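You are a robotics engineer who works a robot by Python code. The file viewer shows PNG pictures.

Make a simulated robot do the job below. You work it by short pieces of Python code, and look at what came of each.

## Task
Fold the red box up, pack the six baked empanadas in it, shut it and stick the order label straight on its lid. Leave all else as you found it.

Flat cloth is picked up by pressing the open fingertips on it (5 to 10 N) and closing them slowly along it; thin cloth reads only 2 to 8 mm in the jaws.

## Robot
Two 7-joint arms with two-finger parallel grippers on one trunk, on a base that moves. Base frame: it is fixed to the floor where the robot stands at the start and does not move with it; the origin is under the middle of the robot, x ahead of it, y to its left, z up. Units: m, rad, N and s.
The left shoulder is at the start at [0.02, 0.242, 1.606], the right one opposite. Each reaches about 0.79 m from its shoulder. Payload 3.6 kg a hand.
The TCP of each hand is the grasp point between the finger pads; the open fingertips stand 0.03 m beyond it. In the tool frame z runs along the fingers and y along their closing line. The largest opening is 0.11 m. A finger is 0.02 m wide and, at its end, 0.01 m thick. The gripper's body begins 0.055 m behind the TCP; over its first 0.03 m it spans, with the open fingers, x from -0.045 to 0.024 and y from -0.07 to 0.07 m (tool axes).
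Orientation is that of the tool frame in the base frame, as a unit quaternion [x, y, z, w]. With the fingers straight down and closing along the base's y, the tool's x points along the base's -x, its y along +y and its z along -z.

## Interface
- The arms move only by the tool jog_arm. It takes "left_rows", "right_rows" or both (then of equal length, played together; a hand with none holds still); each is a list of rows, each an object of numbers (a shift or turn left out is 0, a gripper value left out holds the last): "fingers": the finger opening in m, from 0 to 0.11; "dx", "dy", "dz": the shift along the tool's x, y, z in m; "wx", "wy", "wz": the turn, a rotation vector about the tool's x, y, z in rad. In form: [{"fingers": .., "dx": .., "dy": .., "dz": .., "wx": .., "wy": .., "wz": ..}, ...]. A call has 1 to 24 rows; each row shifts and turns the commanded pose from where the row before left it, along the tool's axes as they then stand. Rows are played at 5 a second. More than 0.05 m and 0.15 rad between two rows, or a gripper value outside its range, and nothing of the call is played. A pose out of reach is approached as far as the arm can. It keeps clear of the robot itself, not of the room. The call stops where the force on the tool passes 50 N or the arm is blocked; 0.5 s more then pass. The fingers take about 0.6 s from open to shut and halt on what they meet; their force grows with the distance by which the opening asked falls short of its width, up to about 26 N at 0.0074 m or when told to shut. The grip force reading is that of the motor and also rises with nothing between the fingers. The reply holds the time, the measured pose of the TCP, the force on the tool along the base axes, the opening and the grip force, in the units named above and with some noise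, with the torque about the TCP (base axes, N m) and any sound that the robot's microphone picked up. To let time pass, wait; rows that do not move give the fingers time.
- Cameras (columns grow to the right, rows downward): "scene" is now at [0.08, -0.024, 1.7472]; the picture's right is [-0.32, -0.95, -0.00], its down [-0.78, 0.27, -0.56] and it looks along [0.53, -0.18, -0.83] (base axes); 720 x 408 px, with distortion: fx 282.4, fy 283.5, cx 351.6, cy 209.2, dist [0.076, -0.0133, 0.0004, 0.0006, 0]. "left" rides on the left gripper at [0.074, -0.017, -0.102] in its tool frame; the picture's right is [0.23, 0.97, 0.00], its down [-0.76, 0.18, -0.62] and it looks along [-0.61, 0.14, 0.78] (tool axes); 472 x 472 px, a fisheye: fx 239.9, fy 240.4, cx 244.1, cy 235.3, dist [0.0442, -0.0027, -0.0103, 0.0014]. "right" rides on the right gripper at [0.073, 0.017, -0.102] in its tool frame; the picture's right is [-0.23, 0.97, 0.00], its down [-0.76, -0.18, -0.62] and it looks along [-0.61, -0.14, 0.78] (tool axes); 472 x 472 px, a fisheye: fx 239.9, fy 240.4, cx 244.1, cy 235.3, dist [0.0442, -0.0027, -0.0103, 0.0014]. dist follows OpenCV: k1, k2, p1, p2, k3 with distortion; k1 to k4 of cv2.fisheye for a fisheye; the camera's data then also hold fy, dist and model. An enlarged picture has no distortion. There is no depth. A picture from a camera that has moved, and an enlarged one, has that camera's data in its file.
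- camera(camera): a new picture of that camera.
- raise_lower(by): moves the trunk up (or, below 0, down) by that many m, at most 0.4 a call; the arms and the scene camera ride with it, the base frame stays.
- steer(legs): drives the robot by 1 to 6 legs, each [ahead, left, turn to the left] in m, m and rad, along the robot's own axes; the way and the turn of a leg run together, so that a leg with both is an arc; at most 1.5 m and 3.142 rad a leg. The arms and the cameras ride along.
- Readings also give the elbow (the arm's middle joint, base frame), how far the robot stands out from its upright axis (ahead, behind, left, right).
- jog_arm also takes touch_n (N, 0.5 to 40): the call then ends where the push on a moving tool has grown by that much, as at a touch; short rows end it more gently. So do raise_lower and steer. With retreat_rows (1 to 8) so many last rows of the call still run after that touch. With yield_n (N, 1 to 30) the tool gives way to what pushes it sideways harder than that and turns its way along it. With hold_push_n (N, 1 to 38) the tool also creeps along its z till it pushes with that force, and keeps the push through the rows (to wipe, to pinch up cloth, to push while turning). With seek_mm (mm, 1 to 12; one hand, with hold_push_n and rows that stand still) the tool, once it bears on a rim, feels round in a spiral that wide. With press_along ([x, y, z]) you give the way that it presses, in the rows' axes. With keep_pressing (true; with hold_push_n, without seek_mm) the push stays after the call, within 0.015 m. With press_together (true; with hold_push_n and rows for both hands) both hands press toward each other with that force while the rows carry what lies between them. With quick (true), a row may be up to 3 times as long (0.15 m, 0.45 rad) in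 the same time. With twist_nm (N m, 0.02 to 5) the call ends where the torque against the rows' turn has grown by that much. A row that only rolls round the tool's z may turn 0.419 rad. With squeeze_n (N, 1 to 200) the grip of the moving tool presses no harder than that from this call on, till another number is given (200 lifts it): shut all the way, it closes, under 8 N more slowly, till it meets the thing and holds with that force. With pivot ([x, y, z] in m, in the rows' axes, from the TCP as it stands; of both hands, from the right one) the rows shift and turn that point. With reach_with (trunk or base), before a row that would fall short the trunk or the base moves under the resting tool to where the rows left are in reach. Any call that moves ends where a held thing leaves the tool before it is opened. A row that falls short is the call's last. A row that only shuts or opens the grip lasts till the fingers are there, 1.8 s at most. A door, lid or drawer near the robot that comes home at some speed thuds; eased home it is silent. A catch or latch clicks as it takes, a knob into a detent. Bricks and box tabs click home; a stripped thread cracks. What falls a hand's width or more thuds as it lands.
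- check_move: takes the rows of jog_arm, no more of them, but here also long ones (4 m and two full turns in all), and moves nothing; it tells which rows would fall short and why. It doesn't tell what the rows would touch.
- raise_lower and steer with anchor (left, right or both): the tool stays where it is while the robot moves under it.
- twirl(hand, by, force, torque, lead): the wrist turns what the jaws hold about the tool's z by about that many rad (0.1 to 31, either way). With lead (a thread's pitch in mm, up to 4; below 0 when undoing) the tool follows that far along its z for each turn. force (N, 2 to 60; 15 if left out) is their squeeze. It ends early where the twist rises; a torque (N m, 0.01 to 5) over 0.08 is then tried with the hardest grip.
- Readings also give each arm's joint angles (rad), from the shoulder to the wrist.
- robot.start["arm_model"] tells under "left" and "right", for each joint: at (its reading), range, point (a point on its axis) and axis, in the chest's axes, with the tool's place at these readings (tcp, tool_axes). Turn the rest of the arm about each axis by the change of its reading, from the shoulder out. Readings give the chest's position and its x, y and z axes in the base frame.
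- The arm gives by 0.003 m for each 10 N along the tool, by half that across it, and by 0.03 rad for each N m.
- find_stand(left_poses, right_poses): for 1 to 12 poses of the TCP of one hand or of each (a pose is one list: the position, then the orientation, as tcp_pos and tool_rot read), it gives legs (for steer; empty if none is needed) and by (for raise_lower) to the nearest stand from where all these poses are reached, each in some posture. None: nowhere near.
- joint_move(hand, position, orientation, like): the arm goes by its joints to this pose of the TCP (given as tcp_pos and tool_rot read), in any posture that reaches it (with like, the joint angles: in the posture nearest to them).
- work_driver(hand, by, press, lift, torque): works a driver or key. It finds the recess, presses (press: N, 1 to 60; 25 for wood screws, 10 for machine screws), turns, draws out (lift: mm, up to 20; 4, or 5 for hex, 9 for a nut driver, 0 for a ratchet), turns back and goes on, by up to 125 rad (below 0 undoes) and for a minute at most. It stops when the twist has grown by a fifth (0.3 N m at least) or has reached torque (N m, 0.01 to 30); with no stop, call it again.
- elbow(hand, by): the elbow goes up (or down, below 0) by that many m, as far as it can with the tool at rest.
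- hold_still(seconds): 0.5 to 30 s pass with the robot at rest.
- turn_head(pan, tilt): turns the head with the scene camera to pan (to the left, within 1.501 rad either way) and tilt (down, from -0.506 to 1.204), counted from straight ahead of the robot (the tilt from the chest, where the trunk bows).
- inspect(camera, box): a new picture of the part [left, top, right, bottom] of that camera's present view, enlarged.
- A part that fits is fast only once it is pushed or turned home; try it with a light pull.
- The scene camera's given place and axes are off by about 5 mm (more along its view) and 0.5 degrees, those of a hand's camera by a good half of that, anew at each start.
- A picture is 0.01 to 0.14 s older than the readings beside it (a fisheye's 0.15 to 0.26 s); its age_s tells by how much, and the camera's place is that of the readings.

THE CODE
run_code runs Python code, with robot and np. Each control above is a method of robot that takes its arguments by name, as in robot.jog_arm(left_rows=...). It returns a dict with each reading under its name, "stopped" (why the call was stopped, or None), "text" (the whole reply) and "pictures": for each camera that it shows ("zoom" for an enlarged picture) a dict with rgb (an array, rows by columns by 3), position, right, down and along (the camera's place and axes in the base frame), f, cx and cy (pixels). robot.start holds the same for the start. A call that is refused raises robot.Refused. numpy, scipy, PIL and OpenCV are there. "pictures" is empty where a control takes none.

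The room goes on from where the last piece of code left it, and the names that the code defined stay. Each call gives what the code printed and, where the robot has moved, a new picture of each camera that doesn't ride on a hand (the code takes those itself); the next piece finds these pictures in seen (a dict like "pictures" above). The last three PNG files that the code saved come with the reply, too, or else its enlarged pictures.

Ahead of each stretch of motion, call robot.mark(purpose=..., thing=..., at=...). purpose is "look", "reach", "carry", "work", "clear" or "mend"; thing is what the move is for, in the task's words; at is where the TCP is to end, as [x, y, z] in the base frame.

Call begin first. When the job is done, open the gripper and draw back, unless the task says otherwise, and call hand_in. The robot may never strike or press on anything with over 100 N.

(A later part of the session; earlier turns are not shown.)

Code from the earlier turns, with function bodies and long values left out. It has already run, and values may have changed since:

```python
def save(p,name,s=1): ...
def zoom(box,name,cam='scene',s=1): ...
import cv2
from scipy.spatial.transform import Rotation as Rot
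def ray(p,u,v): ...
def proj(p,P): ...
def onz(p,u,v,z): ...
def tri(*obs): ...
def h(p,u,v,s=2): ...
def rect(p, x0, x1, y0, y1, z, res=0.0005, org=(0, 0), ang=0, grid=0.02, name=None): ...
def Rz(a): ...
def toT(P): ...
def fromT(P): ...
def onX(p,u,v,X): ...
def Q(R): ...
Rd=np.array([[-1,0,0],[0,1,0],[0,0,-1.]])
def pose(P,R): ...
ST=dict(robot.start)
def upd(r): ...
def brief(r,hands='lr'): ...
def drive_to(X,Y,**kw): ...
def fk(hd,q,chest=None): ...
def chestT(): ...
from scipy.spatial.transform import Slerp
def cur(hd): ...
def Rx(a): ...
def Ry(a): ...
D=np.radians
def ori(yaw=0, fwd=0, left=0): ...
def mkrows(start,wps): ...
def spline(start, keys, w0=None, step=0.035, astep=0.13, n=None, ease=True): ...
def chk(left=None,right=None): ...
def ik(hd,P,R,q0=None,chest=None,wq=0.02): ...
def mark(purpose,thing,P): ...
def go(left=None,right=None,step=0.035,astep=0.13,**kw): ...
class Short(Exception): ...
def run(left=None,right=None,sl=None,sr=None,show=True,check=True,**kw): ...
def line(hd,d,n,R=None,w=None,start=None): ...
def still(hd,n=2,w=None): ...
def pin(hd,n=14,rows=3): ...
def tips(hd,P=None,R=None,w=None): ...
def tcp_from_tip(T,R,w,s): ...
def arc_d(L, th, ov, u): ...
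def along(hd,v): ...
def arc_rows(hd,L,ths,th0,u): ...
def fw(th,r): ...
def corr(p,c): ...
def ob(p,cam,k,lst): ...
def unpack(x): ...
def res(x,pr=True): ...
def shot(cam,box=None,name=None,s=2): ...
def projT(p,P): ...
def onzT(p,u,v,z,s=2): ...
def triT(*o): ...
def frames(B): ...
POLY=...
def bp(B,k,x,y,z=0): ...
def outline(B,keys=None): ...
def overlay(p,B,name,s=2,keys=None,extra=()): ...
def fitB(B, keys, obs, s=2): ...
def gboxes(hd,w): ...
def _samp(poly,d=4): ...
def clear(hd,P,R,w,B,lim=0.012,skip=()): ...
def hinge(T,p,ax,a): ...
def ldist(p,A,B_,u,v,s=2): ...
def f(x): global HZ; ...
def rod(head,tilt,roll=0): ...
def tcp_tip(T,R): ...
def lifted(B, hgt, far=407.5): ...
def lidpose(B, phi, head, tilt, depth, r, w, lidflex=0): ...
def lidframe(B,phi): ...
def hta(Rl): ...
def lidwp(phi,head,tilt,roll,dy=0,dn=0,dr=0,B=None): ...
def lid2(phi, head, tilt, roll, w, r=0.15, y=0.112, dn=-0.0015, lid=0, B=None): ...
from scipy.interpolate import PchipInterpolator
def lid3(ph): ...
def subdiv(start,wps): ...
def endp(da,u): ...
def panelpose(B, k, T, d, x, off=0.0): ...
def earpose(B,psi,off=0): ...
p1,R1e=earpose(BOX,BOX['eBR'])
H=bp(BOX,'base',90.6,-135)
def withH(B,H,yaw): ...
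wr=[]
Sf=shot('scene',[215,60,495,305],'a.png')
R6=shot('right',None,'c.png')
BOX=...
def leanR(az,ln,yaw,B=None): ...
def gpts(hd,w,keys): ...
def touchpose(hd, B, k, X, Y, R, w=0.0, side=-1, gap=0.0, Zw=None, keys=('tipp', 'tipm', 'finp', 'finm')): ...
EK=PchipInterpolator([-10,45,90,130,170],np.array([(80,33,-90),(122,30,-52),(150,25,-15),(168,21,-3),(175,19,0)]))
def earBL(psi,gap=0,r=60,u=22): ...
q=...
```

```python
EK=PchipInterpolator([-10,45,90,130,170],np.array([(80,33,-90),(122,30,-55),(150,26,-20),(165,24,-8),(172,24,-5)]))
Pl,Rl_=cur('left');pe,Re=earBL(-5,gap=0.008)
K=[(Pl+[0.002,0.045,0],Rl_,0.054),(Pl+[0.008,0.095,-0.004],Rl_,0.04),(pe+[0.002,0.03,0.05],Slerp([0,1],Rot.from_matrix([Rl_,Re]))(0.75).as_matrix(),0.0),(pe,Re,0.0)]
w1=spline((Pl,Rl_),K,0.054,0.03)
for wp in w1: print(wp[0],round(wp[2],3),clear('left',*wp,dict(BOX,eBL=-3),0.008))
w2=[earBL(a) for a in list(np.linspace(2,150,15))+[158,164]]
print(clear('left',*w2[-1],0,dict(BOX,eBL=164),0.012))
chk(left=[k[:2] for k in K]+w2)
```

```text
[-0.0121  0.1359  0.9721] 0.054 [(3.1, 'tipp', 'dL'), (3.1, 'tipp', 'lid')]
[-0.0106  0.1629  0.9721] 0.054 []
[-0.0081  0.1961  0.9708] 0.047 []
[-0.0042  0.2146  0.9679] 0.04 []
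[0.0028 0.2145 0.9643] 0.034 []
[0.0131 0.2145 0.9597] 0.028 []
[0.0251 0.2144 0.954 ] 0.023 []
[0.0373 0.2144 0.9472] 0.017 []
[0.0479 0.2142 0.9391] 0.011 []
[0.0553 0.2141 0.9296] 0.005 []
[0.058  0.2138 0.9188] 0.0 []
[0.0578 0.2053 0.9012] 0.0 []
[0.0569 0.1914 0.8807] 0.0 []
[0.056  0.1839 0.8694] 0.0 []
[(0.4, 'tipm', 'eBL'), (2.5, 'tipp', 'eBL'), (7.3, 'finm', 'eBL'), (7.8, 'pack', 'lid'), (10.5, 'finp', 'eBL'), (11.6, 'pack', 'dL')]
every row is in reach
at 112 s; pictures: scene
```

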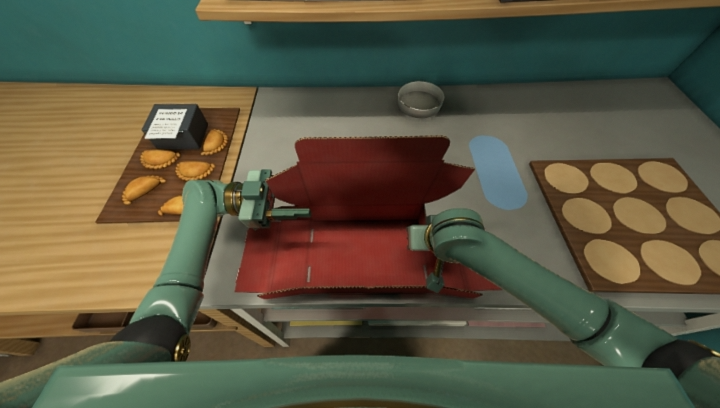

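```python
mark('reach','left back ear of the red box',pe)
r=run(left=w1,show=False)
mark('work','left back ear of the red box',w2[-1][0])
r=run(left=subdiv(cur('left'),[earBL(a) for a in [-3,4,13,24,35,46,57,68,79,90,100]]))
Sf=shot('scene',[215,100,495,305],'a.png');L6=shot('left',None,'c.png')
```

```text
t=119.0 stopped=None
left P=[-0.0506  0.1247  0.8718] z=[ 0.39  -0.167 -0.905] y=[ 0.268  0.961 -0.062] F=[2.2 9.9 2.2] T=[0.08 0.04 0.11] w=0.0000 g=20.1
right P=[-0.0487 -0.1602  0.8643] z=[ 0.433 -0.001 -0.902] y=[-0.002  1.    -0.002] F=[-3.1 -3.2 23.3] T=[ 0.01 -0.27 -0.06] w=0.0022 g=25.6
left joints allow a turn about the tool's z of: [5.236, 0.0]
at 119 s; pictures: scene, a.png, c.png
```

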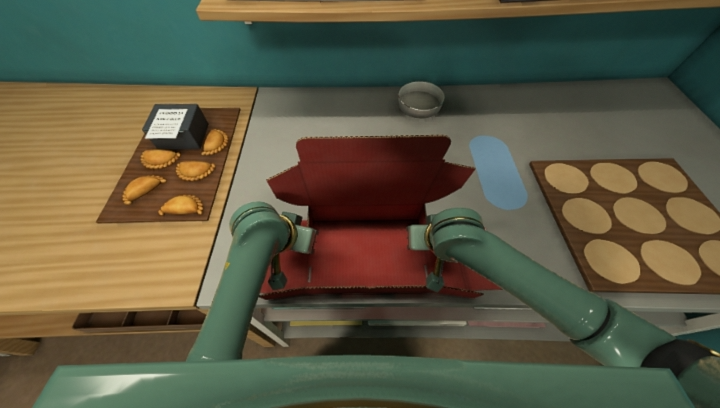

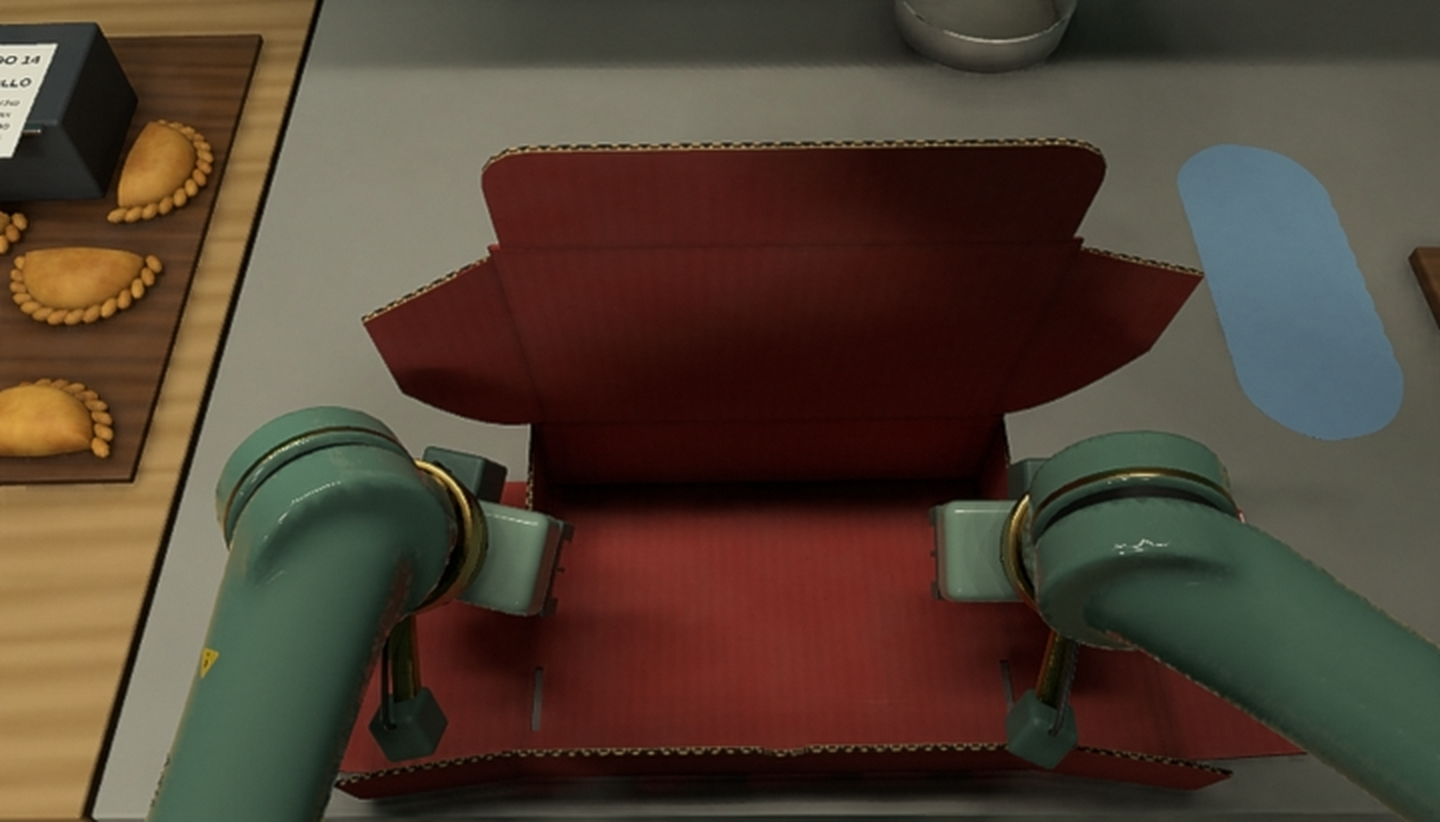

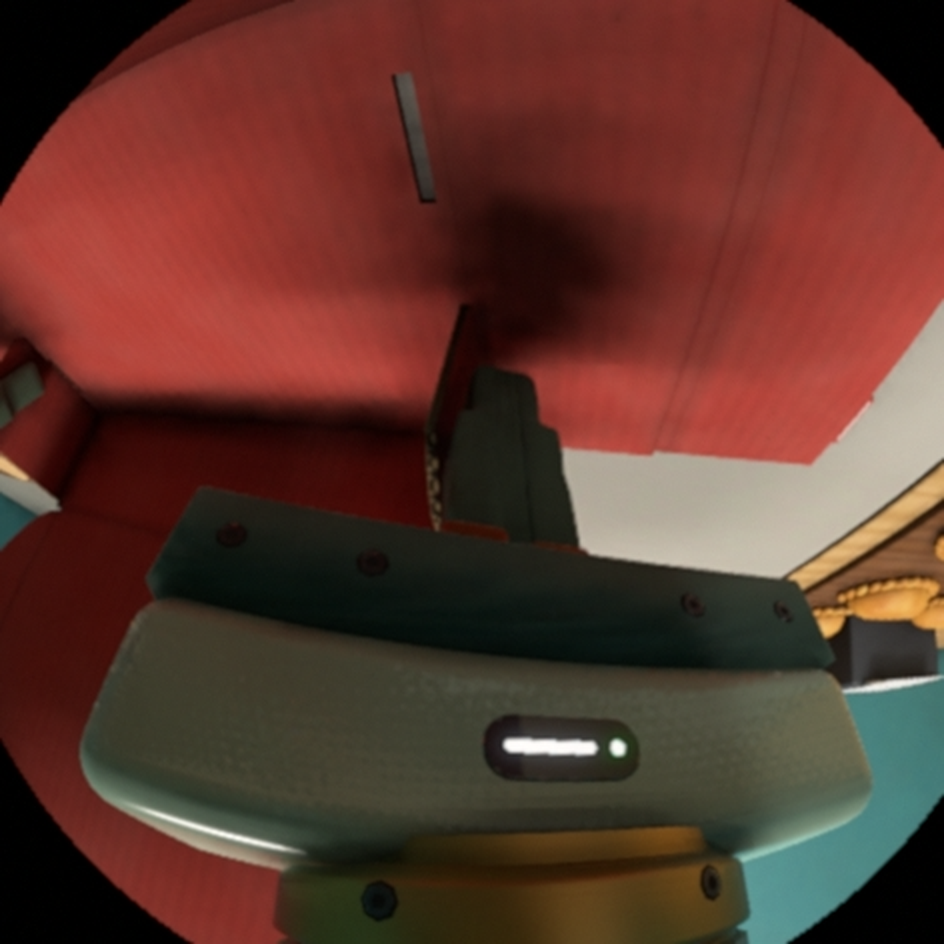

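```python
print(ST['left_joint angles'],toT(ST['left_elbow']))
L7=shot('left',[180,60,300,200],'a.png')
b=fitB(dict(BOX,eBL=92),['x','y','yaw','eBL'],[(L6,'base',-66,131.3,1.5,402,75),(L6,'base',-30,131.3,1.5,428,201),(L6,'t2L',85.4,288.6,1.5,811,463),(L6,'sL',92.5,211.3,1.5,654,453),(L6,'eBL',98,221.5,0,466,306),(L6,'eBL',145.7,221.5,0,429,440)])
overlay(L7,b,'b.png',keys=['base','eBL','sL'])
```

```text
[0.007, -0.026, -0.274, 1.95, 0.562, -1.763, 0.559] [-0.4004  0.2284  0.9797]
{'x': -0.0594, 'y': -0.0309, 'yaw': 0.0501, 'eBL': 88.3871} res [ 0.   2.4  0.7  1.3  0.1 -0.5 -0.7  0.7 -0.4 -0.8  0.9 -5.9]
at 119 s; pictures: a.png, b.png
```

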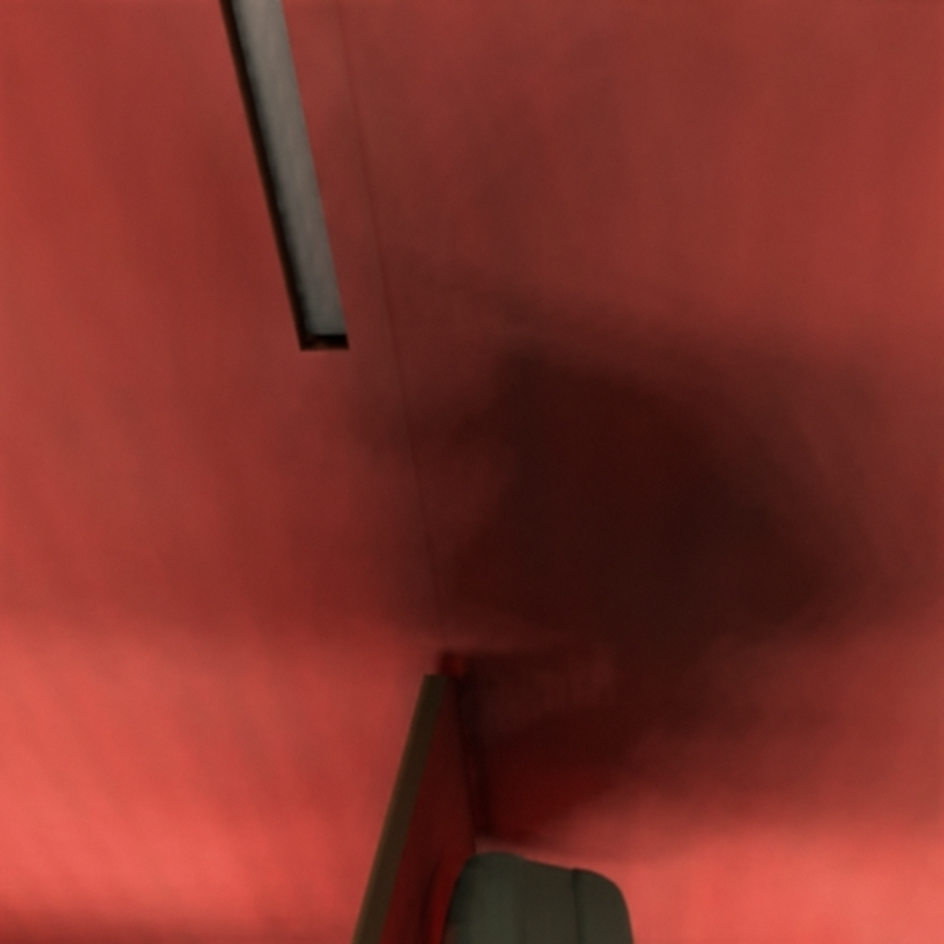

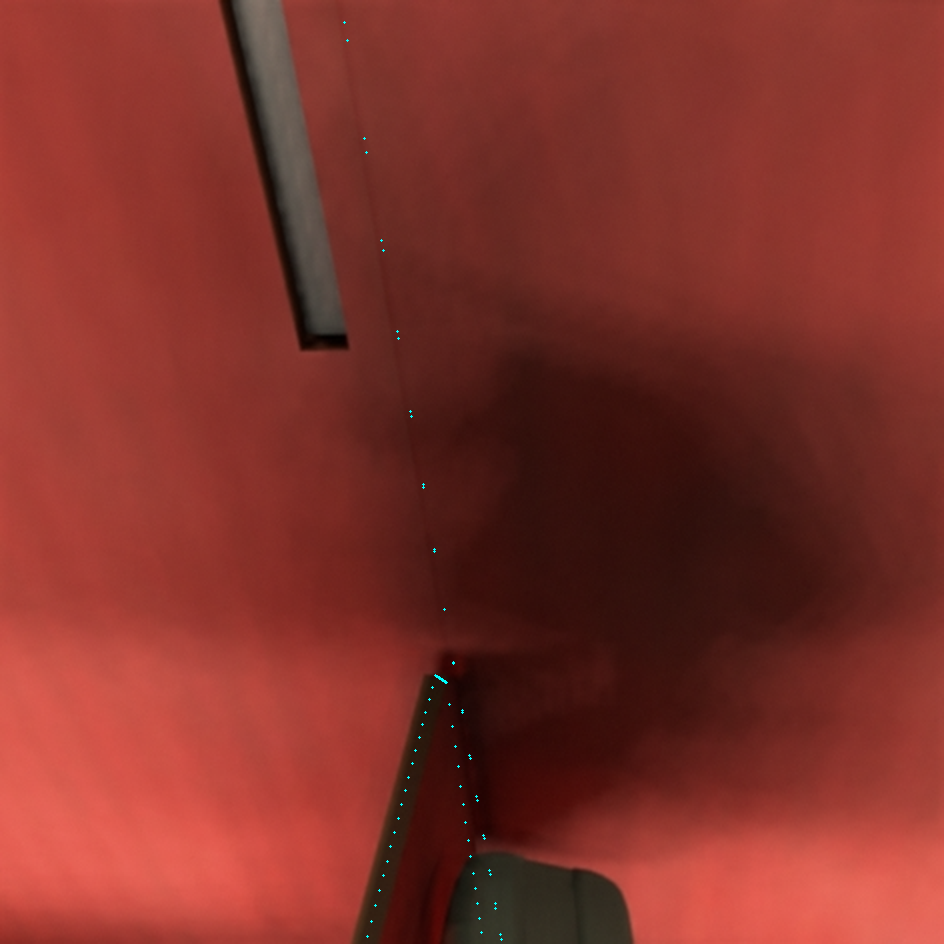

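```python
mark('mend','left back ear caught at the seam',cur('left')[0]+[0,0.007,0])
r=run(left=line('left',[0,0.007,0],2),show=False)
r=run(right=still('right',7,w=0.0),squeeze_n=4,hold_push_n=22,press_along=along('right',[0,0,-1]));print(clear('right',*cur('right'),0.002,BOX,0.012,skip=('eBR',)))
```

```text
t=121.4 stopped=None
left P=[-0.0504  0.1269  0.8695] z=[ 0.386 -0.178 -0.905] y=[ 0.276  0.959 -0.071] F=[0.2 0.6 0.8] T=[-0.01 -0.04  0.02] w=0.0000 g=20.4
right P=[-0.0493 -0.1594  0.8539] z=[ 0.421  0.002 -0.907] y=[-0.003  1.     0.   ] F=[-2.2 -1.9 24. ] T=[-0.04  0.13  0.  ] w=0.0027 g=5.0
right joints allow a turn about the tool's z of: [2.269, -5.411]
[(-0.7, 'tipm', 'base'), (-0.7, 'tipm', 'sR'), (0.1, 'tipp', 'base'), (2.0, 'cam', 'front'), (2.0, 'tipm', 'table'), (2.0, 'tipp', 'table'), (3.8, 'cam', 'eFR'), (4.0, 'tipp', 'sR')]
at 121 s; pictures: scene
```

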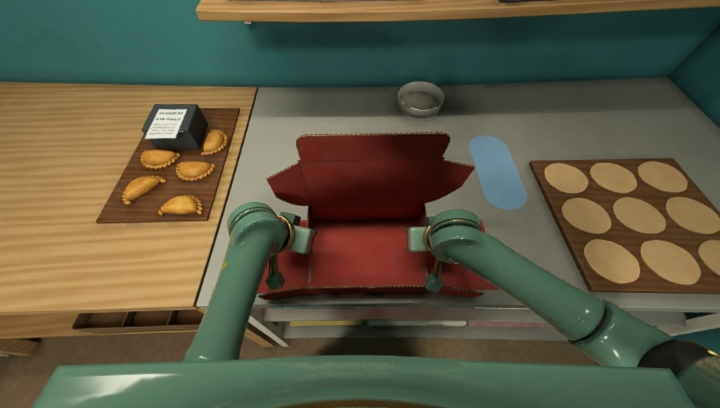

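```python
Pr,Rr_=cur('right');pv=np.array([0.01,0,0.03]);pw=Pr+Rr_@pv
wr=[(Pr,Rr_,0.0)]*2+[(pw-Ry(D(a))@Rr_@pv,Ry(D(a))@Rr_,0.0) for a in (2,4,6,6)]
print(wr[-1][1][:,2])
r=run(right=wr,squeeze_n=200,hold_push_n=24,keep_pressing=True,press_along=along('right',[0,0,-1]))
L6=shot('left',None,'c.png');Sf=shot('scene',[215,100,495,305],'a.png');L7=shot('left',[180,60,300,200],'b.png')
```

```text
[ 0.3242  0.0015 -0.946 ]
t=122.8 stopped=None
left P=[-0.0516  0.1264  0.87  ] z=[ 0.385 -0.178 -0.905] y=[ 0.278  0.958 -0.07 ] F=[0.1 0.5 0.1] T=[0. 0. 0.] w=0.0000 g=21.0
right P=[-0.0495 -0.1598  0.855 ] z=[ 0.355 -0.    -0.935] y=[-0.001  1.    -0.001] F=[-7.4 -1.7 23.9] T=[-0.02 -0.65 -0.02] w=0.0026 g=26.1
right joints allow a turn about the tool's z of: [2.269, -5.236]
at 123 s; pictures: scene, c.png, a.png, b.png
```

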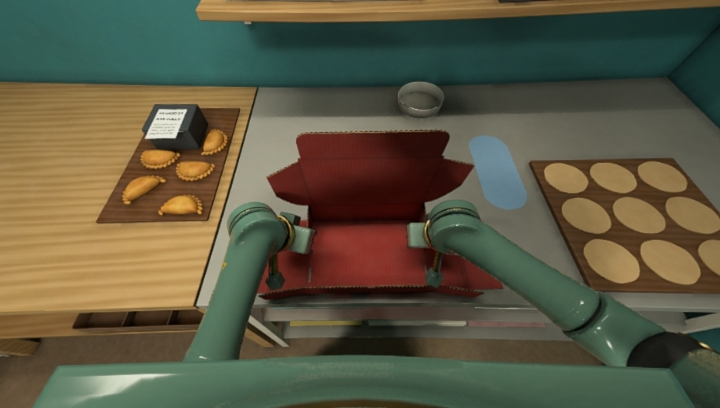

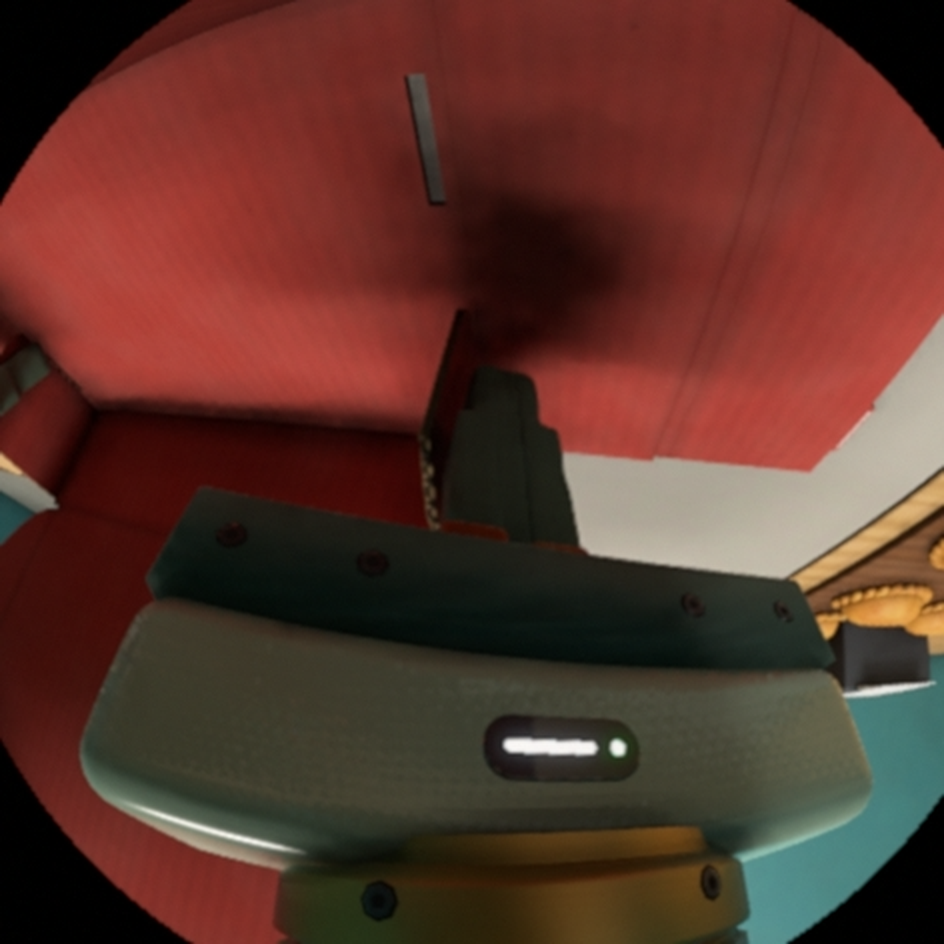

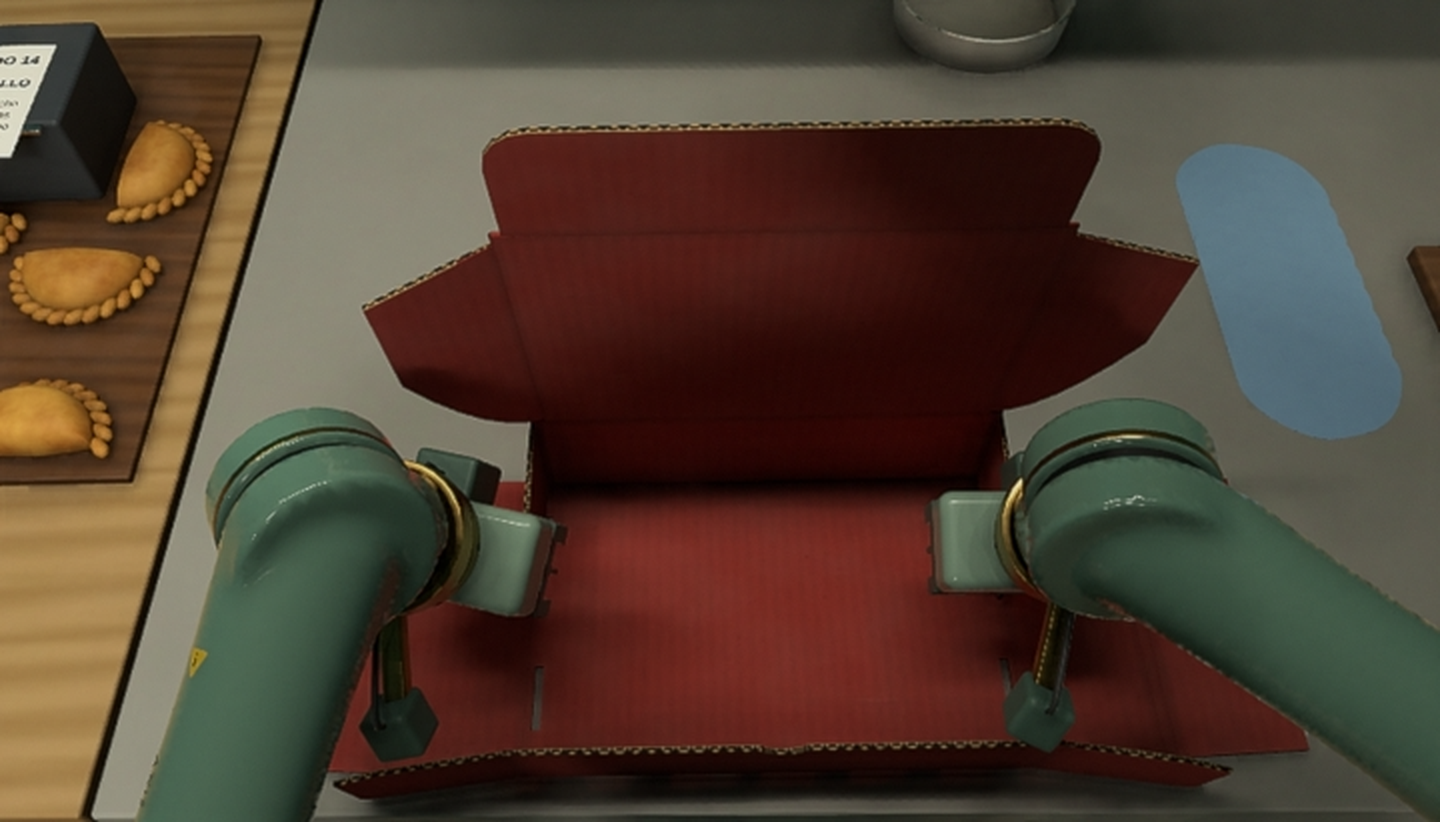

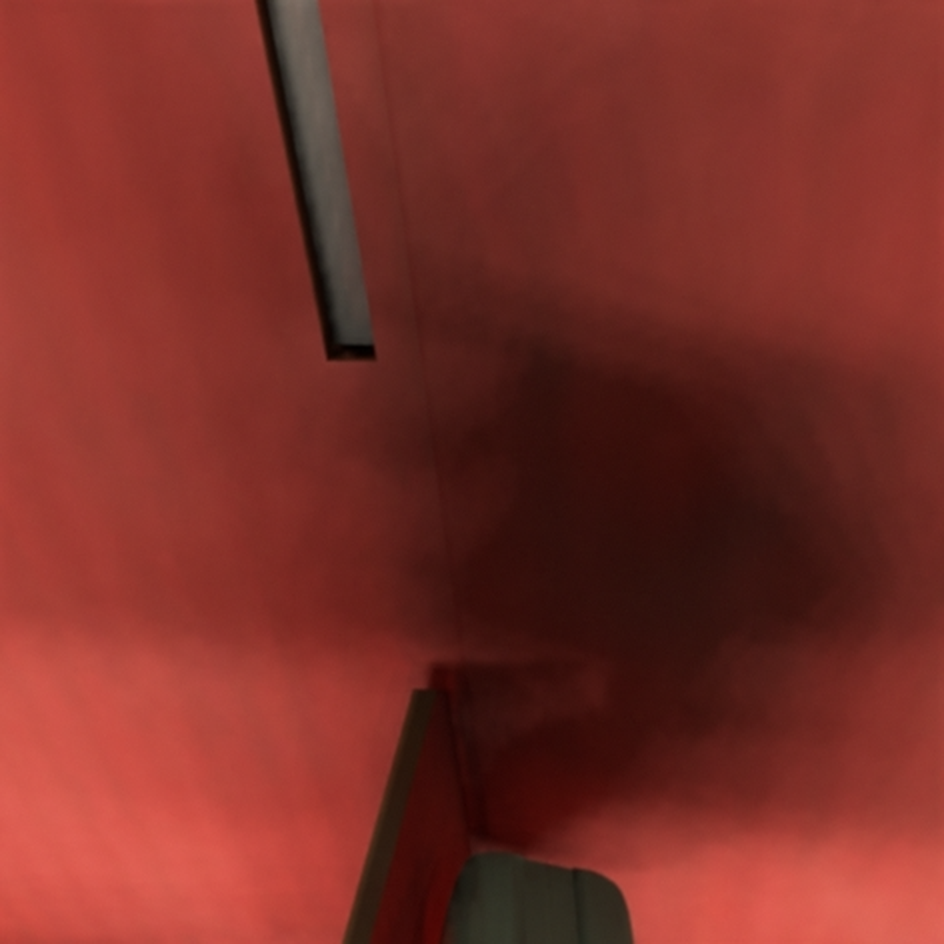

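```python
BOX=fitB(dict(BOX,eBL=91),['x','y','yaw','eBL','back','lid','dL'],[(L6,'base',-66,131.3,1.5,415,76),(L6,'base',-30,131.3,1.5,437,204),(L6,'t2L',85.4,288.6,1.5,810,470),(L6,'sL',92.5,211.3,1.5,654,459),(L6,'eBL',98,221.5,0,462,311),(Sf,'lid',341,126.7,0,489,234),(Sf,'lid',341,-126.7,0,1077,225),(Sf,'dR',312.5,-190,0,1198,262),(Sf,'dL',312.5,190,0,363,308),(Sf,'t2R',-85.4,-288.6,1.5,1308,748),(Sf,'base',-48,131.3,1.5,537,698),(Sf,'back',163.3,135,0,528,421),(Sf,'back',163.3,-135,0,1003,410)])
print(cur('left')[0],earBL(BOX['eBL'])[0],clear('left',*earBL(163),0,dict(BOX,eBL=163),0.012))
mark('work','left back ear of the red box',earBL(163)[0])
r=run(left=subdiv(cur('left'),[earBL(a) for a in [100,110,120,130,140,149,156,161,163,163,163]]),touch_n=5)
L6=shot('left',None,'c.png')
```

```text
{'x': -0.0663, 'y': -0.0259, 'yaw': 0.0198, 'eBL': 90.185, 'back': 89.5714, 'lid': 7.2428, 'dL': 15.2842} res [ 0.2  0.2  0.8  0.1  1.3  0.8  0.2  1.2 -0.   0.4  1.6  1.3 -0.2 -0.  -0.6 -1.   0.6 -0.1  0.3  0.2  1.1  1.   1.3  0.4 -0.5  1. ]
[-0.0516  0.1264  0.87  ] [-0.0501  0.1312  0.8711] [(0.3, 'tipm', 'eBL'), (2.6, 'tipp', 'eBL'), (7.6, 'finm', 'eBL'), (11.1, 'finp', 'eBL'), (11.4, 'pack', 'lid')]
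t=127.6 stopped=None
left P=[-0.018   0.0584  0.8708] z=[ 0.406 -0.049 -0.913] y=[ 0.072  0.997 -0.022] F=[-0.4  0.2  1.2] T=[-0.03 -0.02  0.  ] w=0.0000 g=20.4
right P=[-0.049  -0.1595  0.8549] z=[ 0.355 -0.    -0.935] y=[-0.001  1.    -0.001] F=[-7.  -2.2 25. ] T=[-0.05 -0.65 -0.08] w=0.0023 g=26.3
left joints allow a turn about the tool's z of: [5.411, 0.0]
at 128 s; pictures: scene, c.png
```

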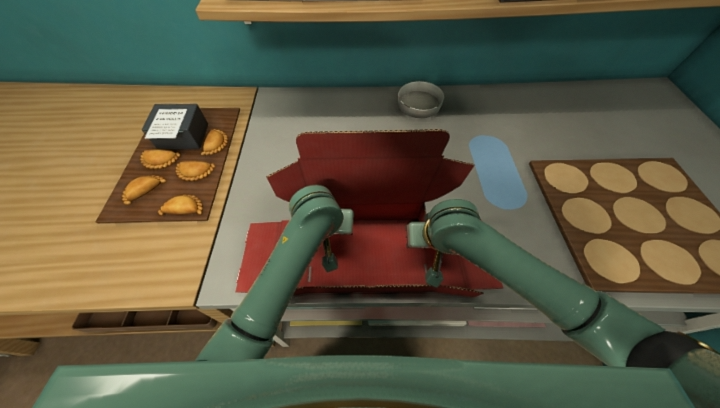

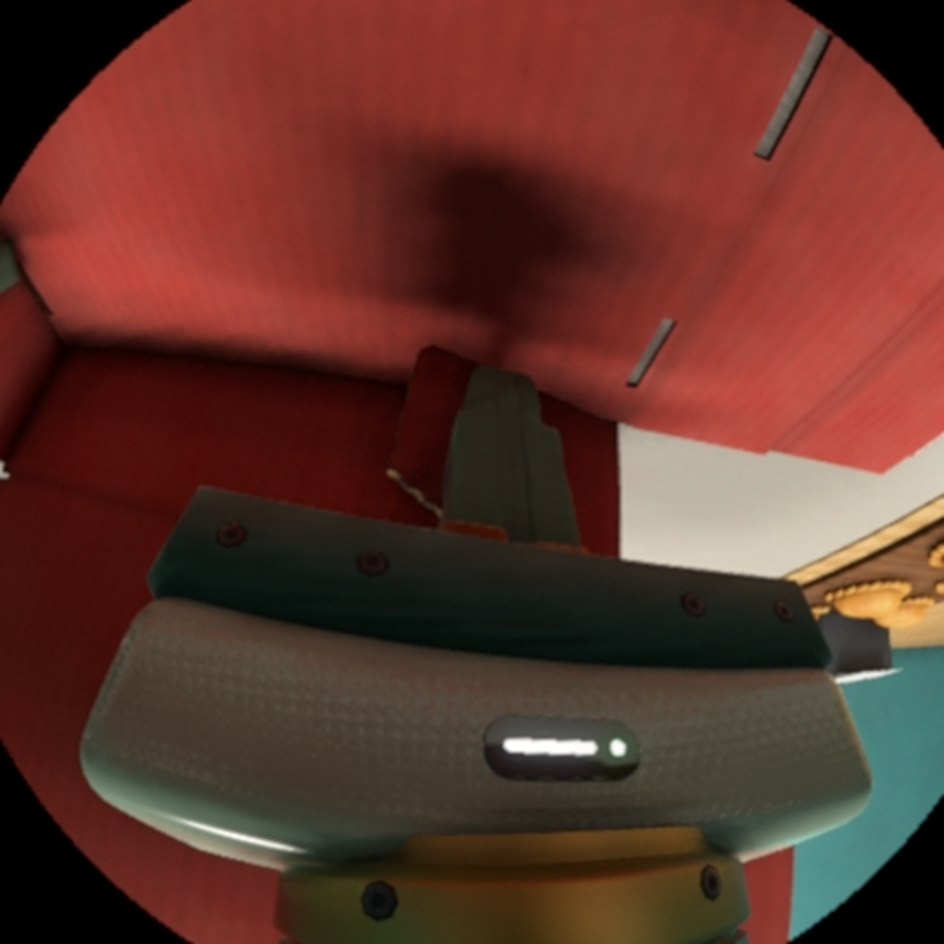

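```python
b=fitB(dict(BOX,eBL=160),['x','y','yaw','eBL'],[(L6,'base',-66,131.3,1.5,822,31),(L6,'base',-30,131.3,1.5,763,157),(L6,'base',30,131.3,1.5,671,320),(L6,'base',66,131.3,1.5,632,385),(L6,'t2L',85.4,288.6,1.5,884,473),(L6,'eBL',145.7,221.5,0,389,471),(L6,'eBL',94,217,-1.5,433,345)])
print(ST['left_joint angles'],toT(ST['left_elbow']))
```

```text
{'x': -0.066, 'y': -0.0276, 'yaw': 0.01, 'eBL': 161.2514} res [ 0.5  0.2 -1.  -0.9 -0.2 -1.4 -0.5 -0.6 -1.5  0.4  0.7  1.   1.4  0.5]
[0.192, -0.086, -0.497, 1.724, 0.389, -1.789, 0.976] [-0.3401  0.203   0.9852]
at 128 s; pictures: none, as the robot has not moved
```

```python
BOX.update(x=-0.0662,y=-0.0268,yaw=0.014,eBL=93)
FK=PchipInterpolator([-10,45,90,130,170],np.array([(170,15,-55),(130,11,-45),(90,8,-35),(50,6,-25),(20,4,-20)]))
def earFL(psi,gap=0,r=58,u=16,B=None): return touchpose('left',dict(B or BOX,eFL=psi),'eFL',-90.6-u,135+r,leanR(*FK(psi)),gap=gap)
for psi in (-7,20,45,90,110,130,165):
    p,R=earFL(psi);print(psi,p,clear('left',p,R,0.0,dict(BOX,eFL=psi),0.012))
wa=[earBL(a) for a in [166,160,148,134,120,106,94]]
pe,Re=earFL(-7,gap=0.008);pb,Rb=earBL(78)
K=[(pb,Rb),(tcp_tip(bp(BOX,'base',-35,215,24),leanR(150,20,-40)),leanR(150,20,-40)),(tcp_tip(bp(BOX,'base',-95,250,26),leanR(160,16,-52)),leanR(160,16,-52)),(pe+[-0.003,0.028,0.004],Re),(pe,Re)]
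wb=spline(wa[-1],K,None,0.03)
print([clear('left',*wp[:2],0,BOX,0.008) for wp in wb])
wc=[earFL(a) for a in np.linspace(0,165,12)]
chk(left=wa+wb);chk(left=[k for k in K]+wc)
```

```text
-7 [-0.1936  0.1634  0.8638] [(0.5, 'finp', 'eFL'), (3.6, 'tipp', 'eFL'), (10.7, 'tipm', 'table')]
20 [-0.1622  0.1702  0.8674] [(0.6, 'finp', 'eFL'), (1.7, 'tipp', 'eFL'), (6.1, 'tipm', 'eFL'), (8.4, 'finm', 'eFL')]
45 [-0.1322  0.1608  0.8707] [(0.1, 'tipm', 'eFL'), (0.2, 'tipp', 'eFL'), (2.5, 'finm', 'eFL'), (2.5, 'finp', 'eFL')]
90 [-0.1031  0.1298  0.8737] [(0.4, 'finm', 'eFL'), (2.8, 'tipm', 'eFL'), (10.9, 'tipp', 'eFL')]
110 [-0.0995  0.1066  0.874 ] [(0.3, 'finm', 'eFL'), (3.8, 'tipm', 'eFL'), (7.2, 'wrist2', 'dL')]
130 [-0.1035  0.0853  0.8735] [(0.5, 'finm', 'eFL'), (2.9, 'tipm', 'eFL')]
165 [-0.1281  0.0561  0.8708] [(0.1, 'tipm', 'eFL'), (0.9, 'finm', 'eFL'), (5.9, 'tipp', 'eFL'), (9.7, 'finp', 'eFL')]
[[(7.5, 'finm', 'eBL')], [], [], [], [], [], [], [(6.8, 'tipp', 'eFL')], [], [(7.9, 'finp', 'eFL')]]
every row is in reach
every row is in reach
at 128 s; pictures: scene
```

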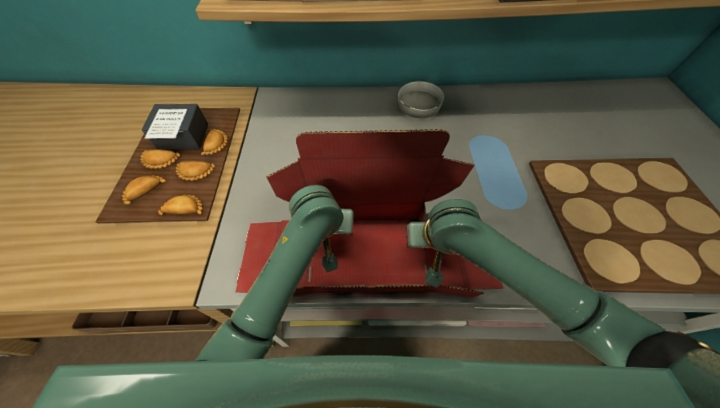

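```python
FK=PchipInterpolator([-10,45,90,130,170],np.array([(170,15,-55),(135,12,-45),(110,10,-35),(80,8,-25),(25,5,-20)]))
print([clear('left',*earFL(a),0,dict(BOX,eFL=a),0.015)[-2:] for a in (90,110,130)])
mark('reach','left front ear of the red box',pe)
r=run(left=subdiv(cur('left'),wa+wb))
Sf=shot('scene',[215,100,495,305],'a.png');L6=shot('left',None,'c.png')
```

```text
[[(10.4, 'tipp', 'eFL'), (13.8, 'finp', 'eFL')], [(3.3, 'tipm', 'eFL'), (12.6, 'tipp', 'eFL')], [(2.6, 'tipm', 'eFL'), (12.0, 'tipp', 'eFL')]]
t=131.4 stopped=None
left P=[-0.1991  0.1626  0.8632] z=[ 0.252 -0.048 -0.966] y=[0.787 0.591 0.176] F=[-0.8  0.6 -0.3] T=[ 0.02 -0.03 -0.02] w=0.0000 g=20.4
right P=[-0.0476 -0.1601  0.8545] z=[ 0.353 -0.001 -0.936] y=[ 0.     1.    -0.001] F=[-6.9 -2.2 24.7] T=[-0.07 -0.63 -0.05] w=0.0023 g=26.5
left joints allow a turn about the tool's z of: [4.712, -1.396]
at 131 s; pictures: scene, a.png, c.png
```

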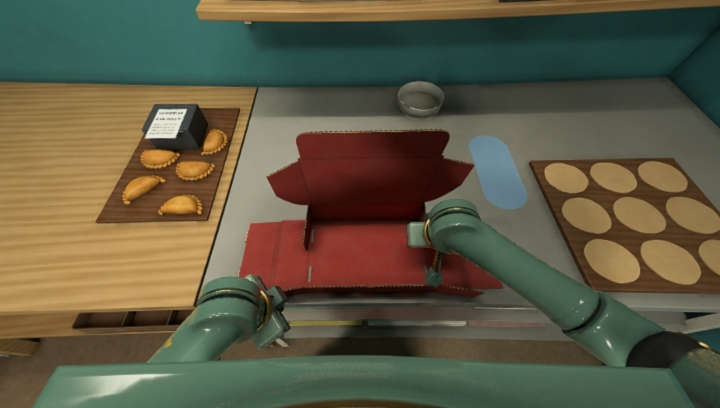

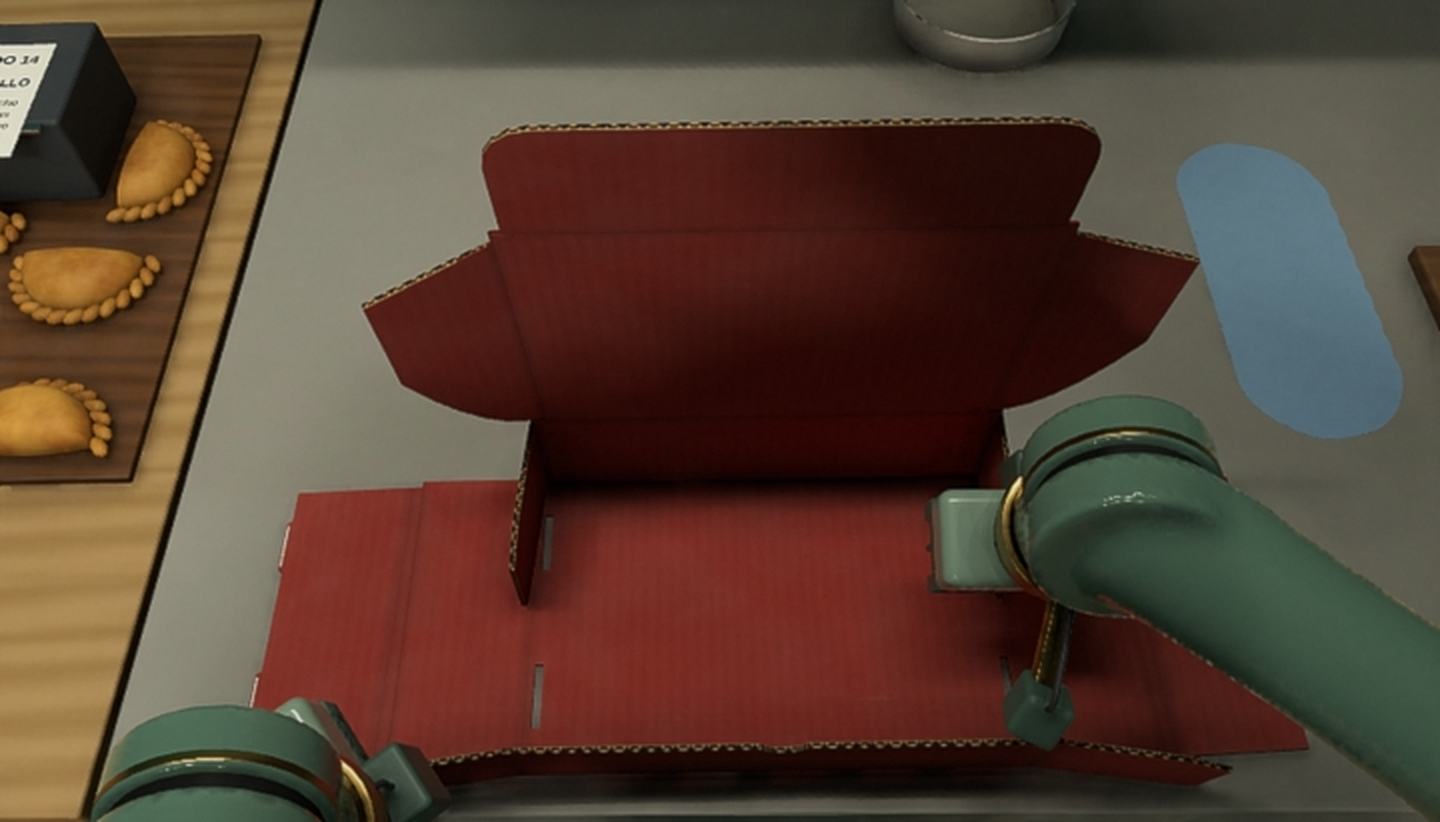

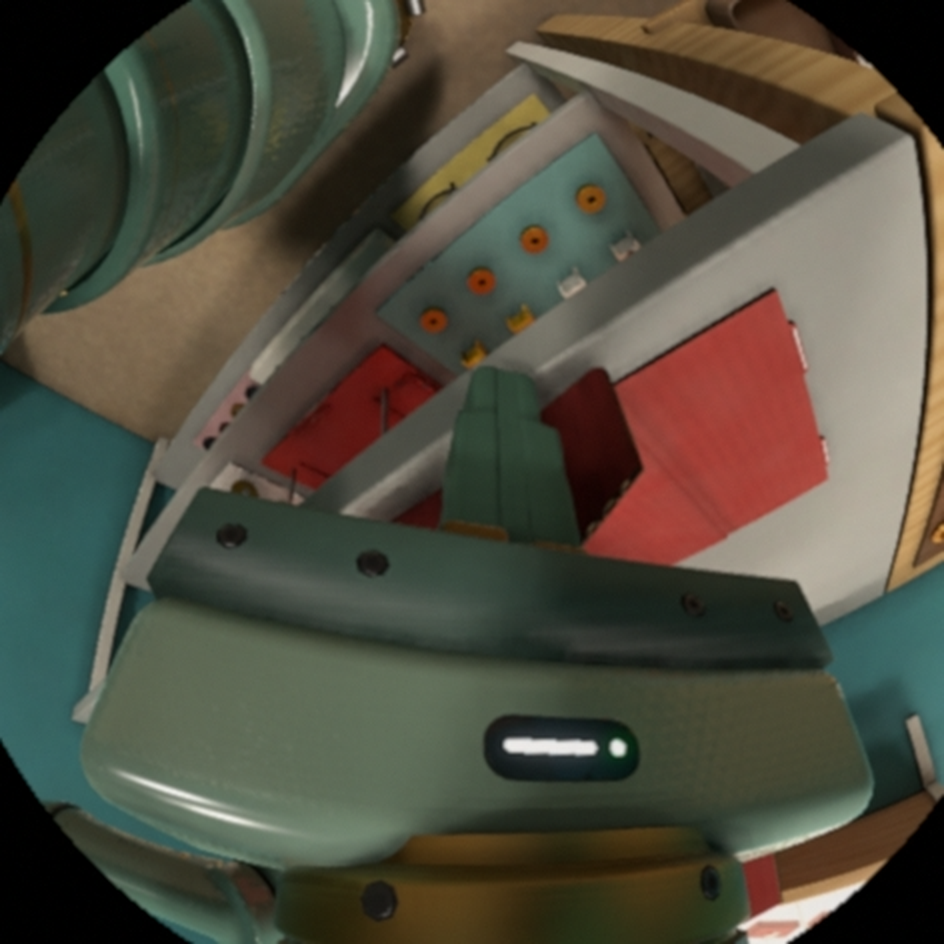

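```python
BOX=fitB(dict(BOX,eBL=86),['x','y','yaw','eBL','back','lid','dL','front'],[(Sf,'lid',341,126.7,0,489,232),(Sf,'lid',341,-126.7,0,1077,223),(Sf,'dR',312.5,-190,0,1198,261),(Sf,'dL',312.5,190,0,363,306),(Sf,'t2R',-85.4,-288.6,1.5,1308,747),(Sf,'t2L',85.4,288.6,1.5,299,494),(Sf,'base',-48,131.3,1.5,537,696),(Sf,'base',48,131.3,1.5,548,543),(Sf,'back',163.3,135,0,530,421),(Sf,'back',163.3,-135,0,1003,409),(Sf,'eBL',145.7,221.5,0,512,570),(Sf,'eBL',98,221.5,0,524,603),(Sf,'front',-163.3,135,0,511,750),(L6,'t2L',-85.4,288.6,1.5,775,291),(L6,'t2L',85.4,288.6,1.5,827,479)])
wc=[earFL(a) for a in [-5,3,12,23,35,48,61,74,87,100,113,126,138,149,158,165,169,169]]
mark('work','left front ear of the red box',wc[-1][0])
r=run(left=subdiv(cur('left'),wc))
L6=shot('left',None,'c.png');Sf=shot('scene',[215,100,495,305],'a.png')
```

```text
{'x': -0.0638, 'y': -0.0259, 'yaw': 0.0172, 'eBL': 84.9784, 'back': 90.6025, 'lid': 6.3444, 'dL': 15.6532, 'front': 81.6307} res [ 1.9  1.   0.3  0.3 -0.  -1.1  1.  -0.2  0.  -0.8 -0.3 -0.3  1.1 -0.5  0.3 -0.4  0.6 -0.9 -0.1  0.7 -0.1 -0.1  0.   1.3 -2.3 -0.1  0.8 -1.4  1.1 -0.7]
t=135.1 stopped=None
left P=[-0.1316  0.0558  0.8709] z=[-0.084 -0.047 -0.995] y=[ 0.32   0.945 -0.072] F=[ 0.6  1.1 -0.7] T=[-0.   -0.04 -0.07] w=0.0000 g=20.7
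right P=[-0.0472 -0.1596  0.8545] z=[ 0.351  0.001 -0.936] y=[-0.002  1.     0.001] F=[-6.1 -2.  24.9] T=[-0.1  -0.76 -0.21] w=0.0023 g=25.9
left joints allow a turn about the tool's z of: [4.538, 0.0]
at 135 s; pictures: scene, c.png, a.png
```

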